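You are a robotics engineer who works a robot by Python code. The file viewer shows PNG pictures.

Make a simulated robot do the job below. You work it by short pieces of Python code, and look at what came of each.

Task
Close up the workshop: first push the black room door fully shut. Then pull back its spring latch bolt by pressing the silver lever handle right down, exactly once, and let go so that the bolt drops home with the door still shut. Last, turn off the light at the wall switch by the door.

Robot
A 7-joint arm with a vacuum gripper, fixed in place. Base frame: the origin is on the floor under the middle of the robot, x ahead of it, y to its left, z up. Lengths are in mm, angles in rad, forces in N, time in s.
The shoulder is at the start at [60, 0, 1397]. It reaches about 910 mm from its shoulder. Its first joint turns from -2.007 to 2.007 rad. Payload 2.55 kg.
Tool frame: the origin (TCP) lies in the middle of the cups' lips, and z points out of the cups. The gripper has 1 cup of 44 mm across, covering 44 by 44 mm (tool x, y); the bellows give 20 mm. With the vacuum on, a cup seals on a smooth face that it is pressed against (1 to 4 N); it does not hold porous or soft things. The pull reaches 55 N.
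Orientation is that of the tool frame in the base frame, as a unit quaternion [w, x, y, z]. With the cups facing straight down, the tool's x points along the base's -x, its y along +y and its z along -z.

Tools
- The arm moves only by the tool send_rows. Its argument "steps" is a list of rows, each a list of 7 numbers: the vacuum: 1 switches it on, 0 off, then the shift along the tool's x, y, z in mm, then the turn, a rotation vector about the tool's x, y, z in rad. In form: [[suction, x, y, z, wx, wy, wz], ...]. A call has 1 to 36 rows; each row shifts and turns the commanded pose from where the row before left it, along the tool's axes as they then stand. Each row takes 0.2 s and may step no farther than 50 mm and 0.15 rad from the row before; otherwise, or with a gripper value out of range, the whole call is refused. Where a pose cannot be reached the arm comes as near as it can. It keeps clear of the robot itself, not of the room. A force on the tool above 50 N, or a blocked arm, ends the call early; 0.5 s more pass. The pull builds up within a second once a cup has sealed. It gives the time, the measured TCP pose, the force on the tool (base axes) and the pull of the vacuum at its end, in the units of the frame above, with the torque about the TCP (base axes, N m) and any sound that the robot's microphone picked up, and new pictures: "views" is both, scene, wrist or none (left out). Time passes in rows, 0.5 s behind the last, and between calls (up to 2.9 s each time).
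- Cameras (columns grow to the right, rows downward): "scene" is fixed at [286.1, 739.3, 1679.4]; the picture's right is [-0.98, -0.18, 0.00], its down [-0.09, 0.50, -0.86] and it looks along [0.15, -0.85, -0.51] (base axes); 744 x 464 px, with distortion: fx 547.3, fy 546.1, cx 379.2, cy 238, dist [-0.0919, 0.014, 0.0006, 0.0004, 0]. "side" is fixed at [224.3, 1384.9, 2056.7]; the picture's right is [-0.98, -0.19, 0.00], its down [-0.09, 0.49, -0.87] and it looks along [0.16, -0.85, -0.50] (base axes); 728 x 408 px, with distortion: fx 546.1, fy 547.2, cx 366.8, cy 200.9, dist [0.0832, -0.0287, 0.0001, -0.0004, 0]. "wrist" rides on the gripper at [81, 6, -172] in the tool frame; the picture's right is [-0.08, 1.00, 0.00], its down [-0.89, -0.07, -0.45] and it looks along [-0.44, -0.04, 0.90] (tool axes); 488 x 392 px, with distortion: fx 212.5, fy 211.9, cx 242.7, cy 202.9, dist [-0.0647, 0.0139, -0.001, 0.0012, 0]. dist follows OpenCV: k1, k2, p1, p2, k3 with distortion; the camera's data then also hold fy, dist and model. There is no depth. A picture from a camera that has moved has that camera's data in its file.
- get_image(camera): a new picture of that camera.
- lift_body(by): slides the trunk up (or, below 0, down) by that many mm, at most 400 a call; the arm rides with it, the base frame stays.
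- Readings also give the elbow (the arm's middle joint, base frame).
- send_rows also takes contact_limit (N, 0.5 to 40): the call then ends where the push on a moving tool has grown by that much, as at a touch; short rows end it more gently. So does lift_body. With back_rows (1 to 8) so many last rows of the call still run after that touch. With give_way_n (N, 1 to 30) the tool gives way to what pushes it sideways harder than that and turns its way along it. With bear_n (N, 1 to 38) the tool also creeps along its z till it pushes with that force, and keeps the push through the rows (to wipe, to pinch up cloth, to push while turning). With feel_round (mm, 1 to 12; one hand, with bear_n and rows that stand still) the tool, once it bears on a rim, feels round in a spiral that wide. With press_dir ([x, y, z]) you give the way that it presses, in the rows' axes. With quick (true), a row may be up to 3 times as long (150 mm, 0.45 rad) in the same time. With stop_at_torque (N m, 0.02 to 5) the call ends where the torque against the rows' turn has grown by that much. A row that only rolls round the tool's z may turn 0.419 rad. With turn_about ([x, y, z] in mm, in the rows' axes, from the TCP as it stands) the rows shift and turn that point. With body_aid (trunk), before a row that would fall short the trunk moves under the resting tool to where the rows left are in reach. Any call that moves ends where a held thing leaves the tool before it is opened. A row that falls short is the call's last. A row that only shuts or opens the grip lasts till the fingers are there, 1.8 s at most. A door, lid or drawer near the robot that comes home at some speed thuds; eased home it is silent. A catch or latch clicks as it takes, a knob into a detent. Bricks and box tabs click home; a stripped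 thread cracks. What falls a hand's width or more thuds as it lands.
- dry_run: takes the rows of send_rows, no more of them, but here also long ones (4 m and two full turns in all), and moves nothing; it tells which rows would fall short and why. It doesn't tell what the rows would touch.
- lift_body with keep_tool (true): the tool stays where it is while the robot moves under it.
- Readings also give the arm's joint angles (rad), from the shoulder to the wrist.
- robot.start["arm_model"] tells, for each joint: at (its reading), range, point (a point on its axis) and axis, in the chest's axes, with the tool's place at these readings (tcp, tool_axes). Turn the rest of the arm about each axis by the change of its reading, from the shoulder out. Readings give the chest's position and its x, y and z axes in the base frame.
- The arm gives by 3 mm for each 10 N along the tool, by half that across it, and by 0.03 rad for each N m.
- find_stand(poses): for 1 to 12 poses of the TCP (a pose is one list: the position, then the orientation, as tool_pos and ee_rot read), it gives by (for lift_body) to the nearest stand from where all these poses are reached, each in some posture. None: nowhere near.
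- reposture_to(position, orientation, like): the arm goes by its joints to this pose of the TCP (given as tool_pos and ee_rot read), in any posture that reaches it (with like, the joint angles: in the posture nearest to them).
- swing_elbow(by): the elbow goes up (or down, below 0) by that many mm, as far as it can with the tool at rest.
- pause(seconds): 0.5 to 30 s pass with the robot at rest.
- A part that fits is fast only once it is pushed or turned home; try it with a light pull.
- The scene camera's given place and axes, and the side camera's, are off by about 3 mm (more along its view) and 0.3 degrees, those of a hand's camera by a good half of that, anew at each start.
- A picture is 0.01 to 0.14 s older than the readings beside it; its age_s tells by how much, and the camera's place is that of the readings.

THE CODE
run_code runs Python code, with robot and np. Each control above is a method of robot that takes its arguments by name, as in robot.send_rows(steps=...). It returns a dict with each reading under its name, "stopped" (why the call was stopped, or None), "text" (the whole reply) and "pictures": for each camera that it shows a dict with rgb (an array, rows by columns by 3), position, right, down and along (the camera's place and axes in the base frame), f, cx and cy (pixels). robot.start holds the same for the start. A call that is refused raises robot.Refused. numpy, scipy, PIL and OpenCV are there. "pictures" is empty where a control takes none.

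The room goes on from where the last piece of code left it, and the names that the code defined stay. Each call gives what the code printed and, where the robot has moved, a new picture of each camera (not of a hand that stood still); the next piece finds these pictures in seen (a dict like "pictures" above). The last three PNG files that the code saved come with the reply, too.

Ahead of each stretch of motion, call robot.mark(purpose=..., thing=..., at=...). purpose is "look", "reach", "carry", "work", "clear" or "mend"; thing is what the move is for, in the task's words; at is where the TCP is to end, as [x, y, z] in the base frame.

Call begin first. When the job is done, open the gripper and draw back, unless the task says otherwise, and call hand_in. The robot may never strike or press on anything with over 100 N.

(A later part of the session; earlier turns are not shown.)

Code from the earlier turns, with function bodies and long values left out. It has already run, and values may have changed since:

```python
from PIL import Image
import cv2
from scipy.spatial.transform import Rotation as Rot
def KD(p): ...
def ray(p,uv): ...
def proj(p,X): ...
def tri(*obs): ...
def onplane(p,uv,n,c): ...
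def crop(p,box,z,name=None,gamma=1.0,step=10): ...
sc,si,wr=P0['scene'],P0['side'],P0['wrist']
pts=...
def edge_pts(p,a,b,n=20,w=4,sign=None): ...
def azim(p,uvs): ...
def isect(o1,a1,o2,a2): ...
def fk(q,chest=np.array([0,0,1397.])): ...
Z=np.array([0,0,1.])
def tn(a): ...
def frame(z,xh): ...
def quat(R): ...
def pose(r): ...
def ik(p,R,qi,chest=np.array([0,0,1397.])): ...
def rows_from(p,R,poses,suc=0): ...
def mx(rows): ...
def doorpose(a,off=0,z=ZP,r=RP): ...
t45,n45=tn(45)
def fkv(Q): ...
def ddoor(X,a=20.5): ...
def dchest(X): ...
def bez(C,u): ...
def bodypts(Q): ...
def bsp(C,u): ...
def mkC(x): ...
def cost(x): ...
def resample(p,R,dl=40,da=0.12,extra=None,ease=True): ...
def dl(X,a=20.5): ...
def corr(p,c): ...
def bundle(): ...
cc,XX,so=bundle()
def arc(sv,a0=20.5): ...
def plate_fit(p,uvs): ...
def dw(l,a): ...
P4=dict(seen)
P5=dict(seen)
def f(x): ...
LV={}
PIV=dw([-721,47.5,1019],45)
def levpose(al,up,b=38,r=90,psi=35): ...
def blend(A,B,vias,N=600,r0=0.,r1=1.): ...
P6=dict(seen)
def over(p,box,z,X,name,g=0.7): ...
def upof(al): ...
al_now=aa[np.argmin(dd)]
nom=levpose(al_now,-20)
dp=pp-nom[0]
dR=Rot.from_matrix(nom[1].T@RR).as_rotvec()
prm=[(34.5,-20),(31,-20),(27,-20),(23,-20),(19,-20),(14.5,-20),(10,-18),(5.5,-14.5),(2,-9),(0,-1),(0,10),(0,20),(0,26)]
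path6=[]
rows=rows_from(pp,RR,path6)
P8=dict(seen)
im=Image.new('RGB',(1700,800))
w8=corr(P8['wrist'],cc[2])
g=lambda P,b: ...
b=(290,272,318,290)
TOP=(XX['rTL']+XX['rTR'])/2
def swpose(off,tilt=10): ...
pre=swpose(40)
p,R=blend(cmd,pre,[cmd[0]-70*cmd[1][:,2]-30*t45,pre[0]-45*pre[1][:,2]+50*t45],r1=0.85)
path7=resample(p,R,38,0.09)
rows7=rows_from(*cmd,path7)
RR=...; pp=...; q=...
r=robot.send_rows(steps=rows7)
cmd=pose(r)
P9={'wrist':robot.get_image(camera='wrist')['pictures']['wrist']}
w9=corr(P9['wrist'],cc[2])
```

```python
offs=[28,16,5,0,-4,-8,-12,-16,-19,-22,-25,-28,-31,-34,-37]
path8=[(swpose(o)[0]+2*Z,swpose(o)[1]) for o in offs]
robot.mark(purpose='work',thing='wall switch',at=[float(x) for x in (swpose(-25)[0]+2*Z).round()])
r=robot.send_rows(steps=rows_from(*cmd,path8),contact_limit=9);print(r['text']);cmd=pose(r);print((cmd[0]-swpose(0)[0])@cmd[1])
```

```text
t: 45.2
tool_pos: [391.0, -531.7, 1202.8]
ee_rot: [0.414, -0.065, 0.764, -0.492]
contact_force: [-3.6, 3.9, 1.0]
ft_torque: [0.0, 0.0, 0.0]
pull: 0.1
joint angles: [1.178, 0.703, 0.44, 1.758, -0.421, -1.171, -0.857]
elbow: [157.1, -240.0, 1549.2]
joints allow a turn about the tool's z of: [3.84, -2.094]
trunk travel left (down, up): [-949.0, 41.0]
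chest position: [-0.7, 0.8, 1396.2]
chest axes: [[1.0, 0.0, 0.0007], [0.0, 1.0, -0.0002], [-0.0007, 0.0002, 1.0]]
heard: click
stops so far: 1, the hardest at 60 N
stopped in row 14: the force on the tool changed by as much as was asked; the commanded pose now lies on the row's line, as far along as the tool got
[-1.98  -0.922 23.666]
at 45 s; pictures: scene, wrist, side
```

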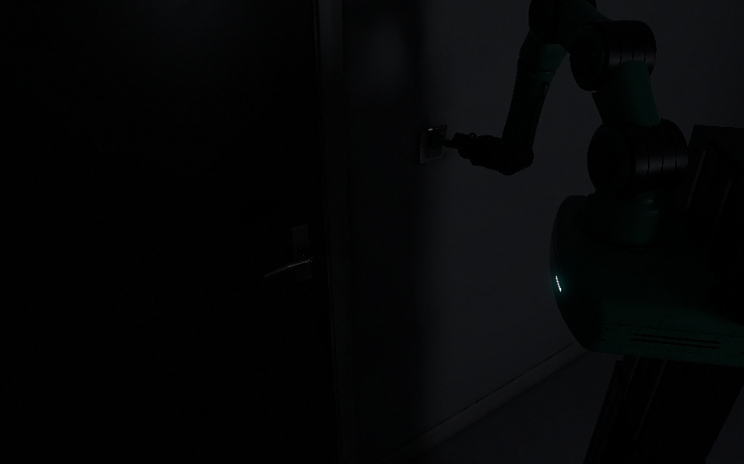

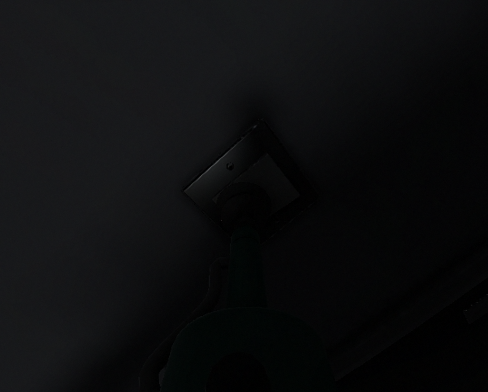

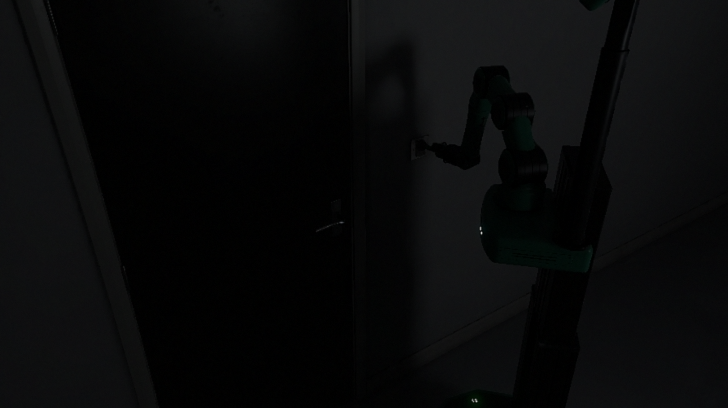

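```python
end=(cmd[0]-140*cmd[1][:,2]+35*Z-25*t45,cmd[1])
p,R=blend(cmd,end,[cmd[0]-80*cmd[1][:,2]]);path9=resample(p,R,30,0.1);rows=rows_from(*cmd,path9)
d=robot.dry_run(steps=rows)['text'];print(d,mx(rows))
if 'every row' in d:
    robot.mark(purpose='clear',thing='wall switch',at=[float(x) for x in end[0].round()])
    r=robot.send_rows(steps=rows);print(r['text'])
    A=np.mean([robot.get_image(camera='scene')['pictures']['scene']['rgb'].astype(np.float32) for _ in range(4)],0)
    Pn=dict(sc);Pn['rgb']=np.clip(A*6,0,255).astype(np.uint8)
    over(corr(Pn,cc[0]),(240,100,500,310),5,[LV[k] for k in('TL','TR','BL','BR','tip')],'a.png',0.7)
```

```text
every row is in reach (8, np.float64(26.2), np.float64(0.0))
t: 47.2
tool_pos: [277.4, -452.1, 1261.2]
ee_rot: [0.414, -0.067, 0.765, -0.49]
contact_force: [-0.1, -0.3, -0.1]
ft_torque: [0.02, -0.02, -0.01]
pull: 0.0
joint angles: [1.466, 0.339, 0.517, 2.178, -0.696, -1.309, -0.885]
elbow: [82.3, -191.8, 1621.2]
joints allow a turn about the tool's z of: [3.84, -2.094]
trunk travel left (down, up): [-949.0, 41.0]
chest position: [-0.5, 0.4, 1396.2]
chest axes: [[1.0, 0.0, 0.0005], [0.0, 1.0, 0.0002], [-0.0005, -0.0002, 1.0]]
stops so far: 1, the hardest at 60 N
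at 47 s; pictures: scene, wrist, side, a.png
```

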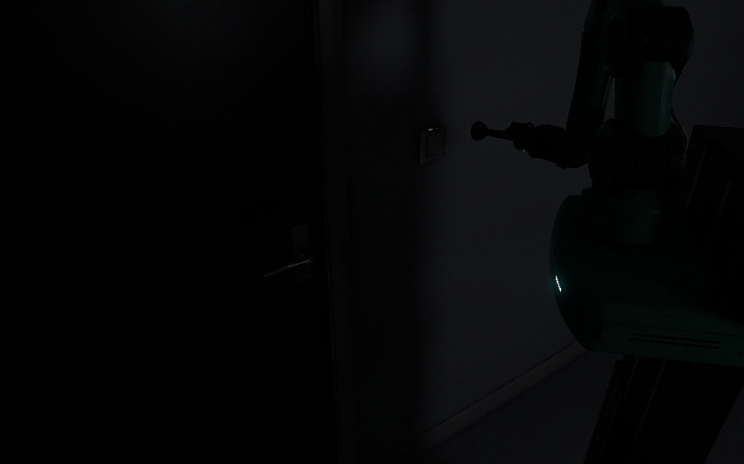

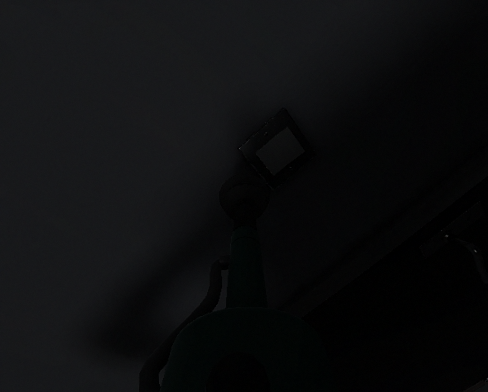

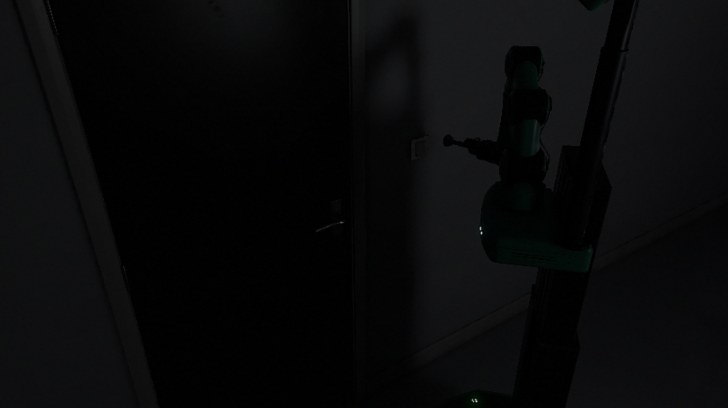

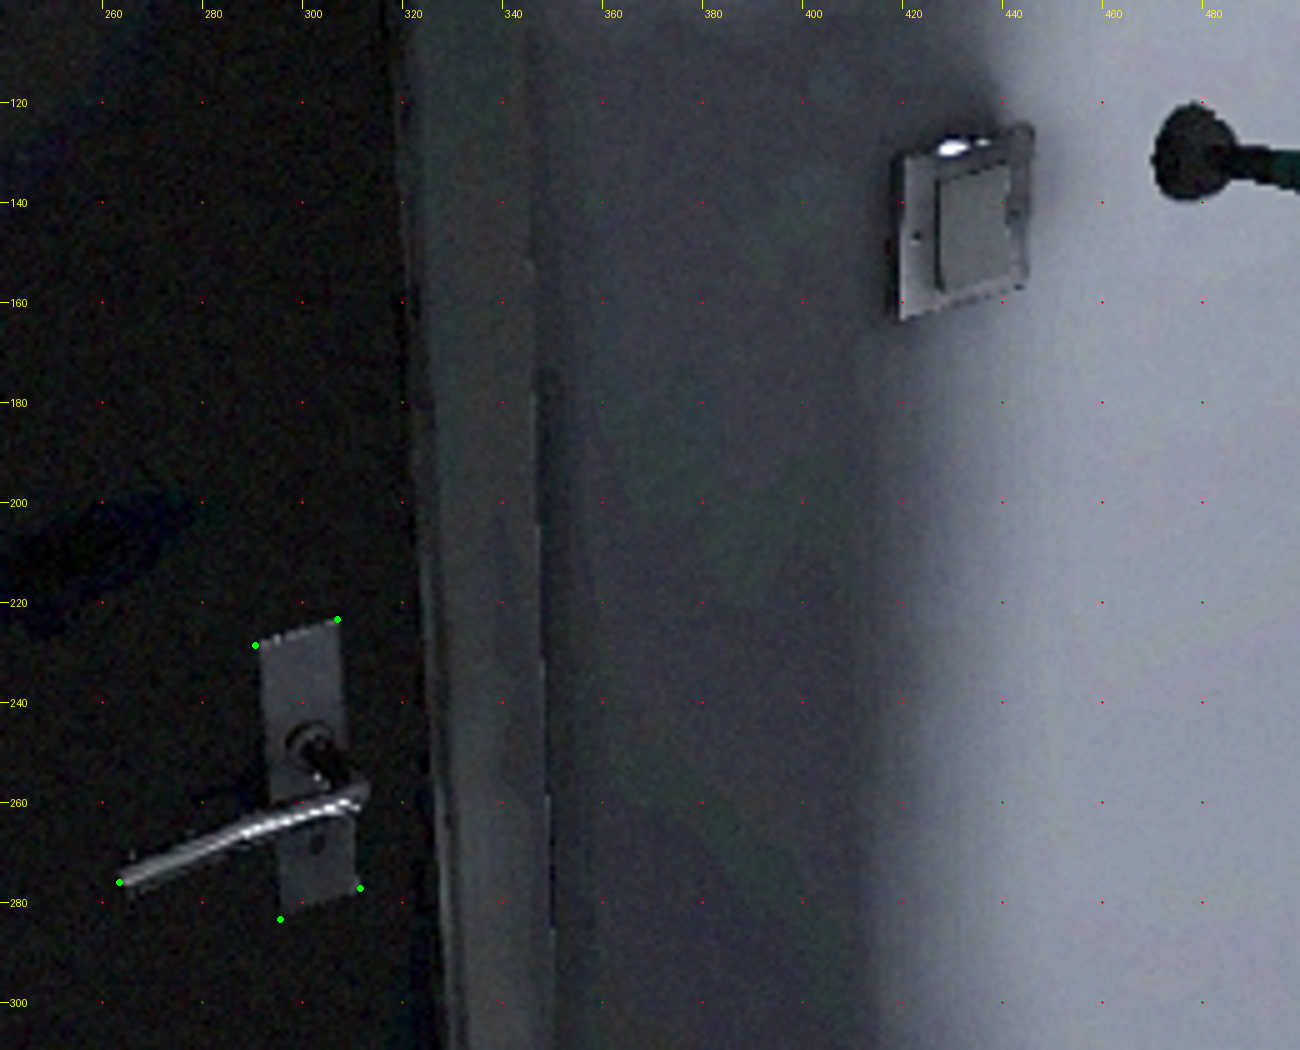

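Request:
hand_in()

```text
Handed in.
```

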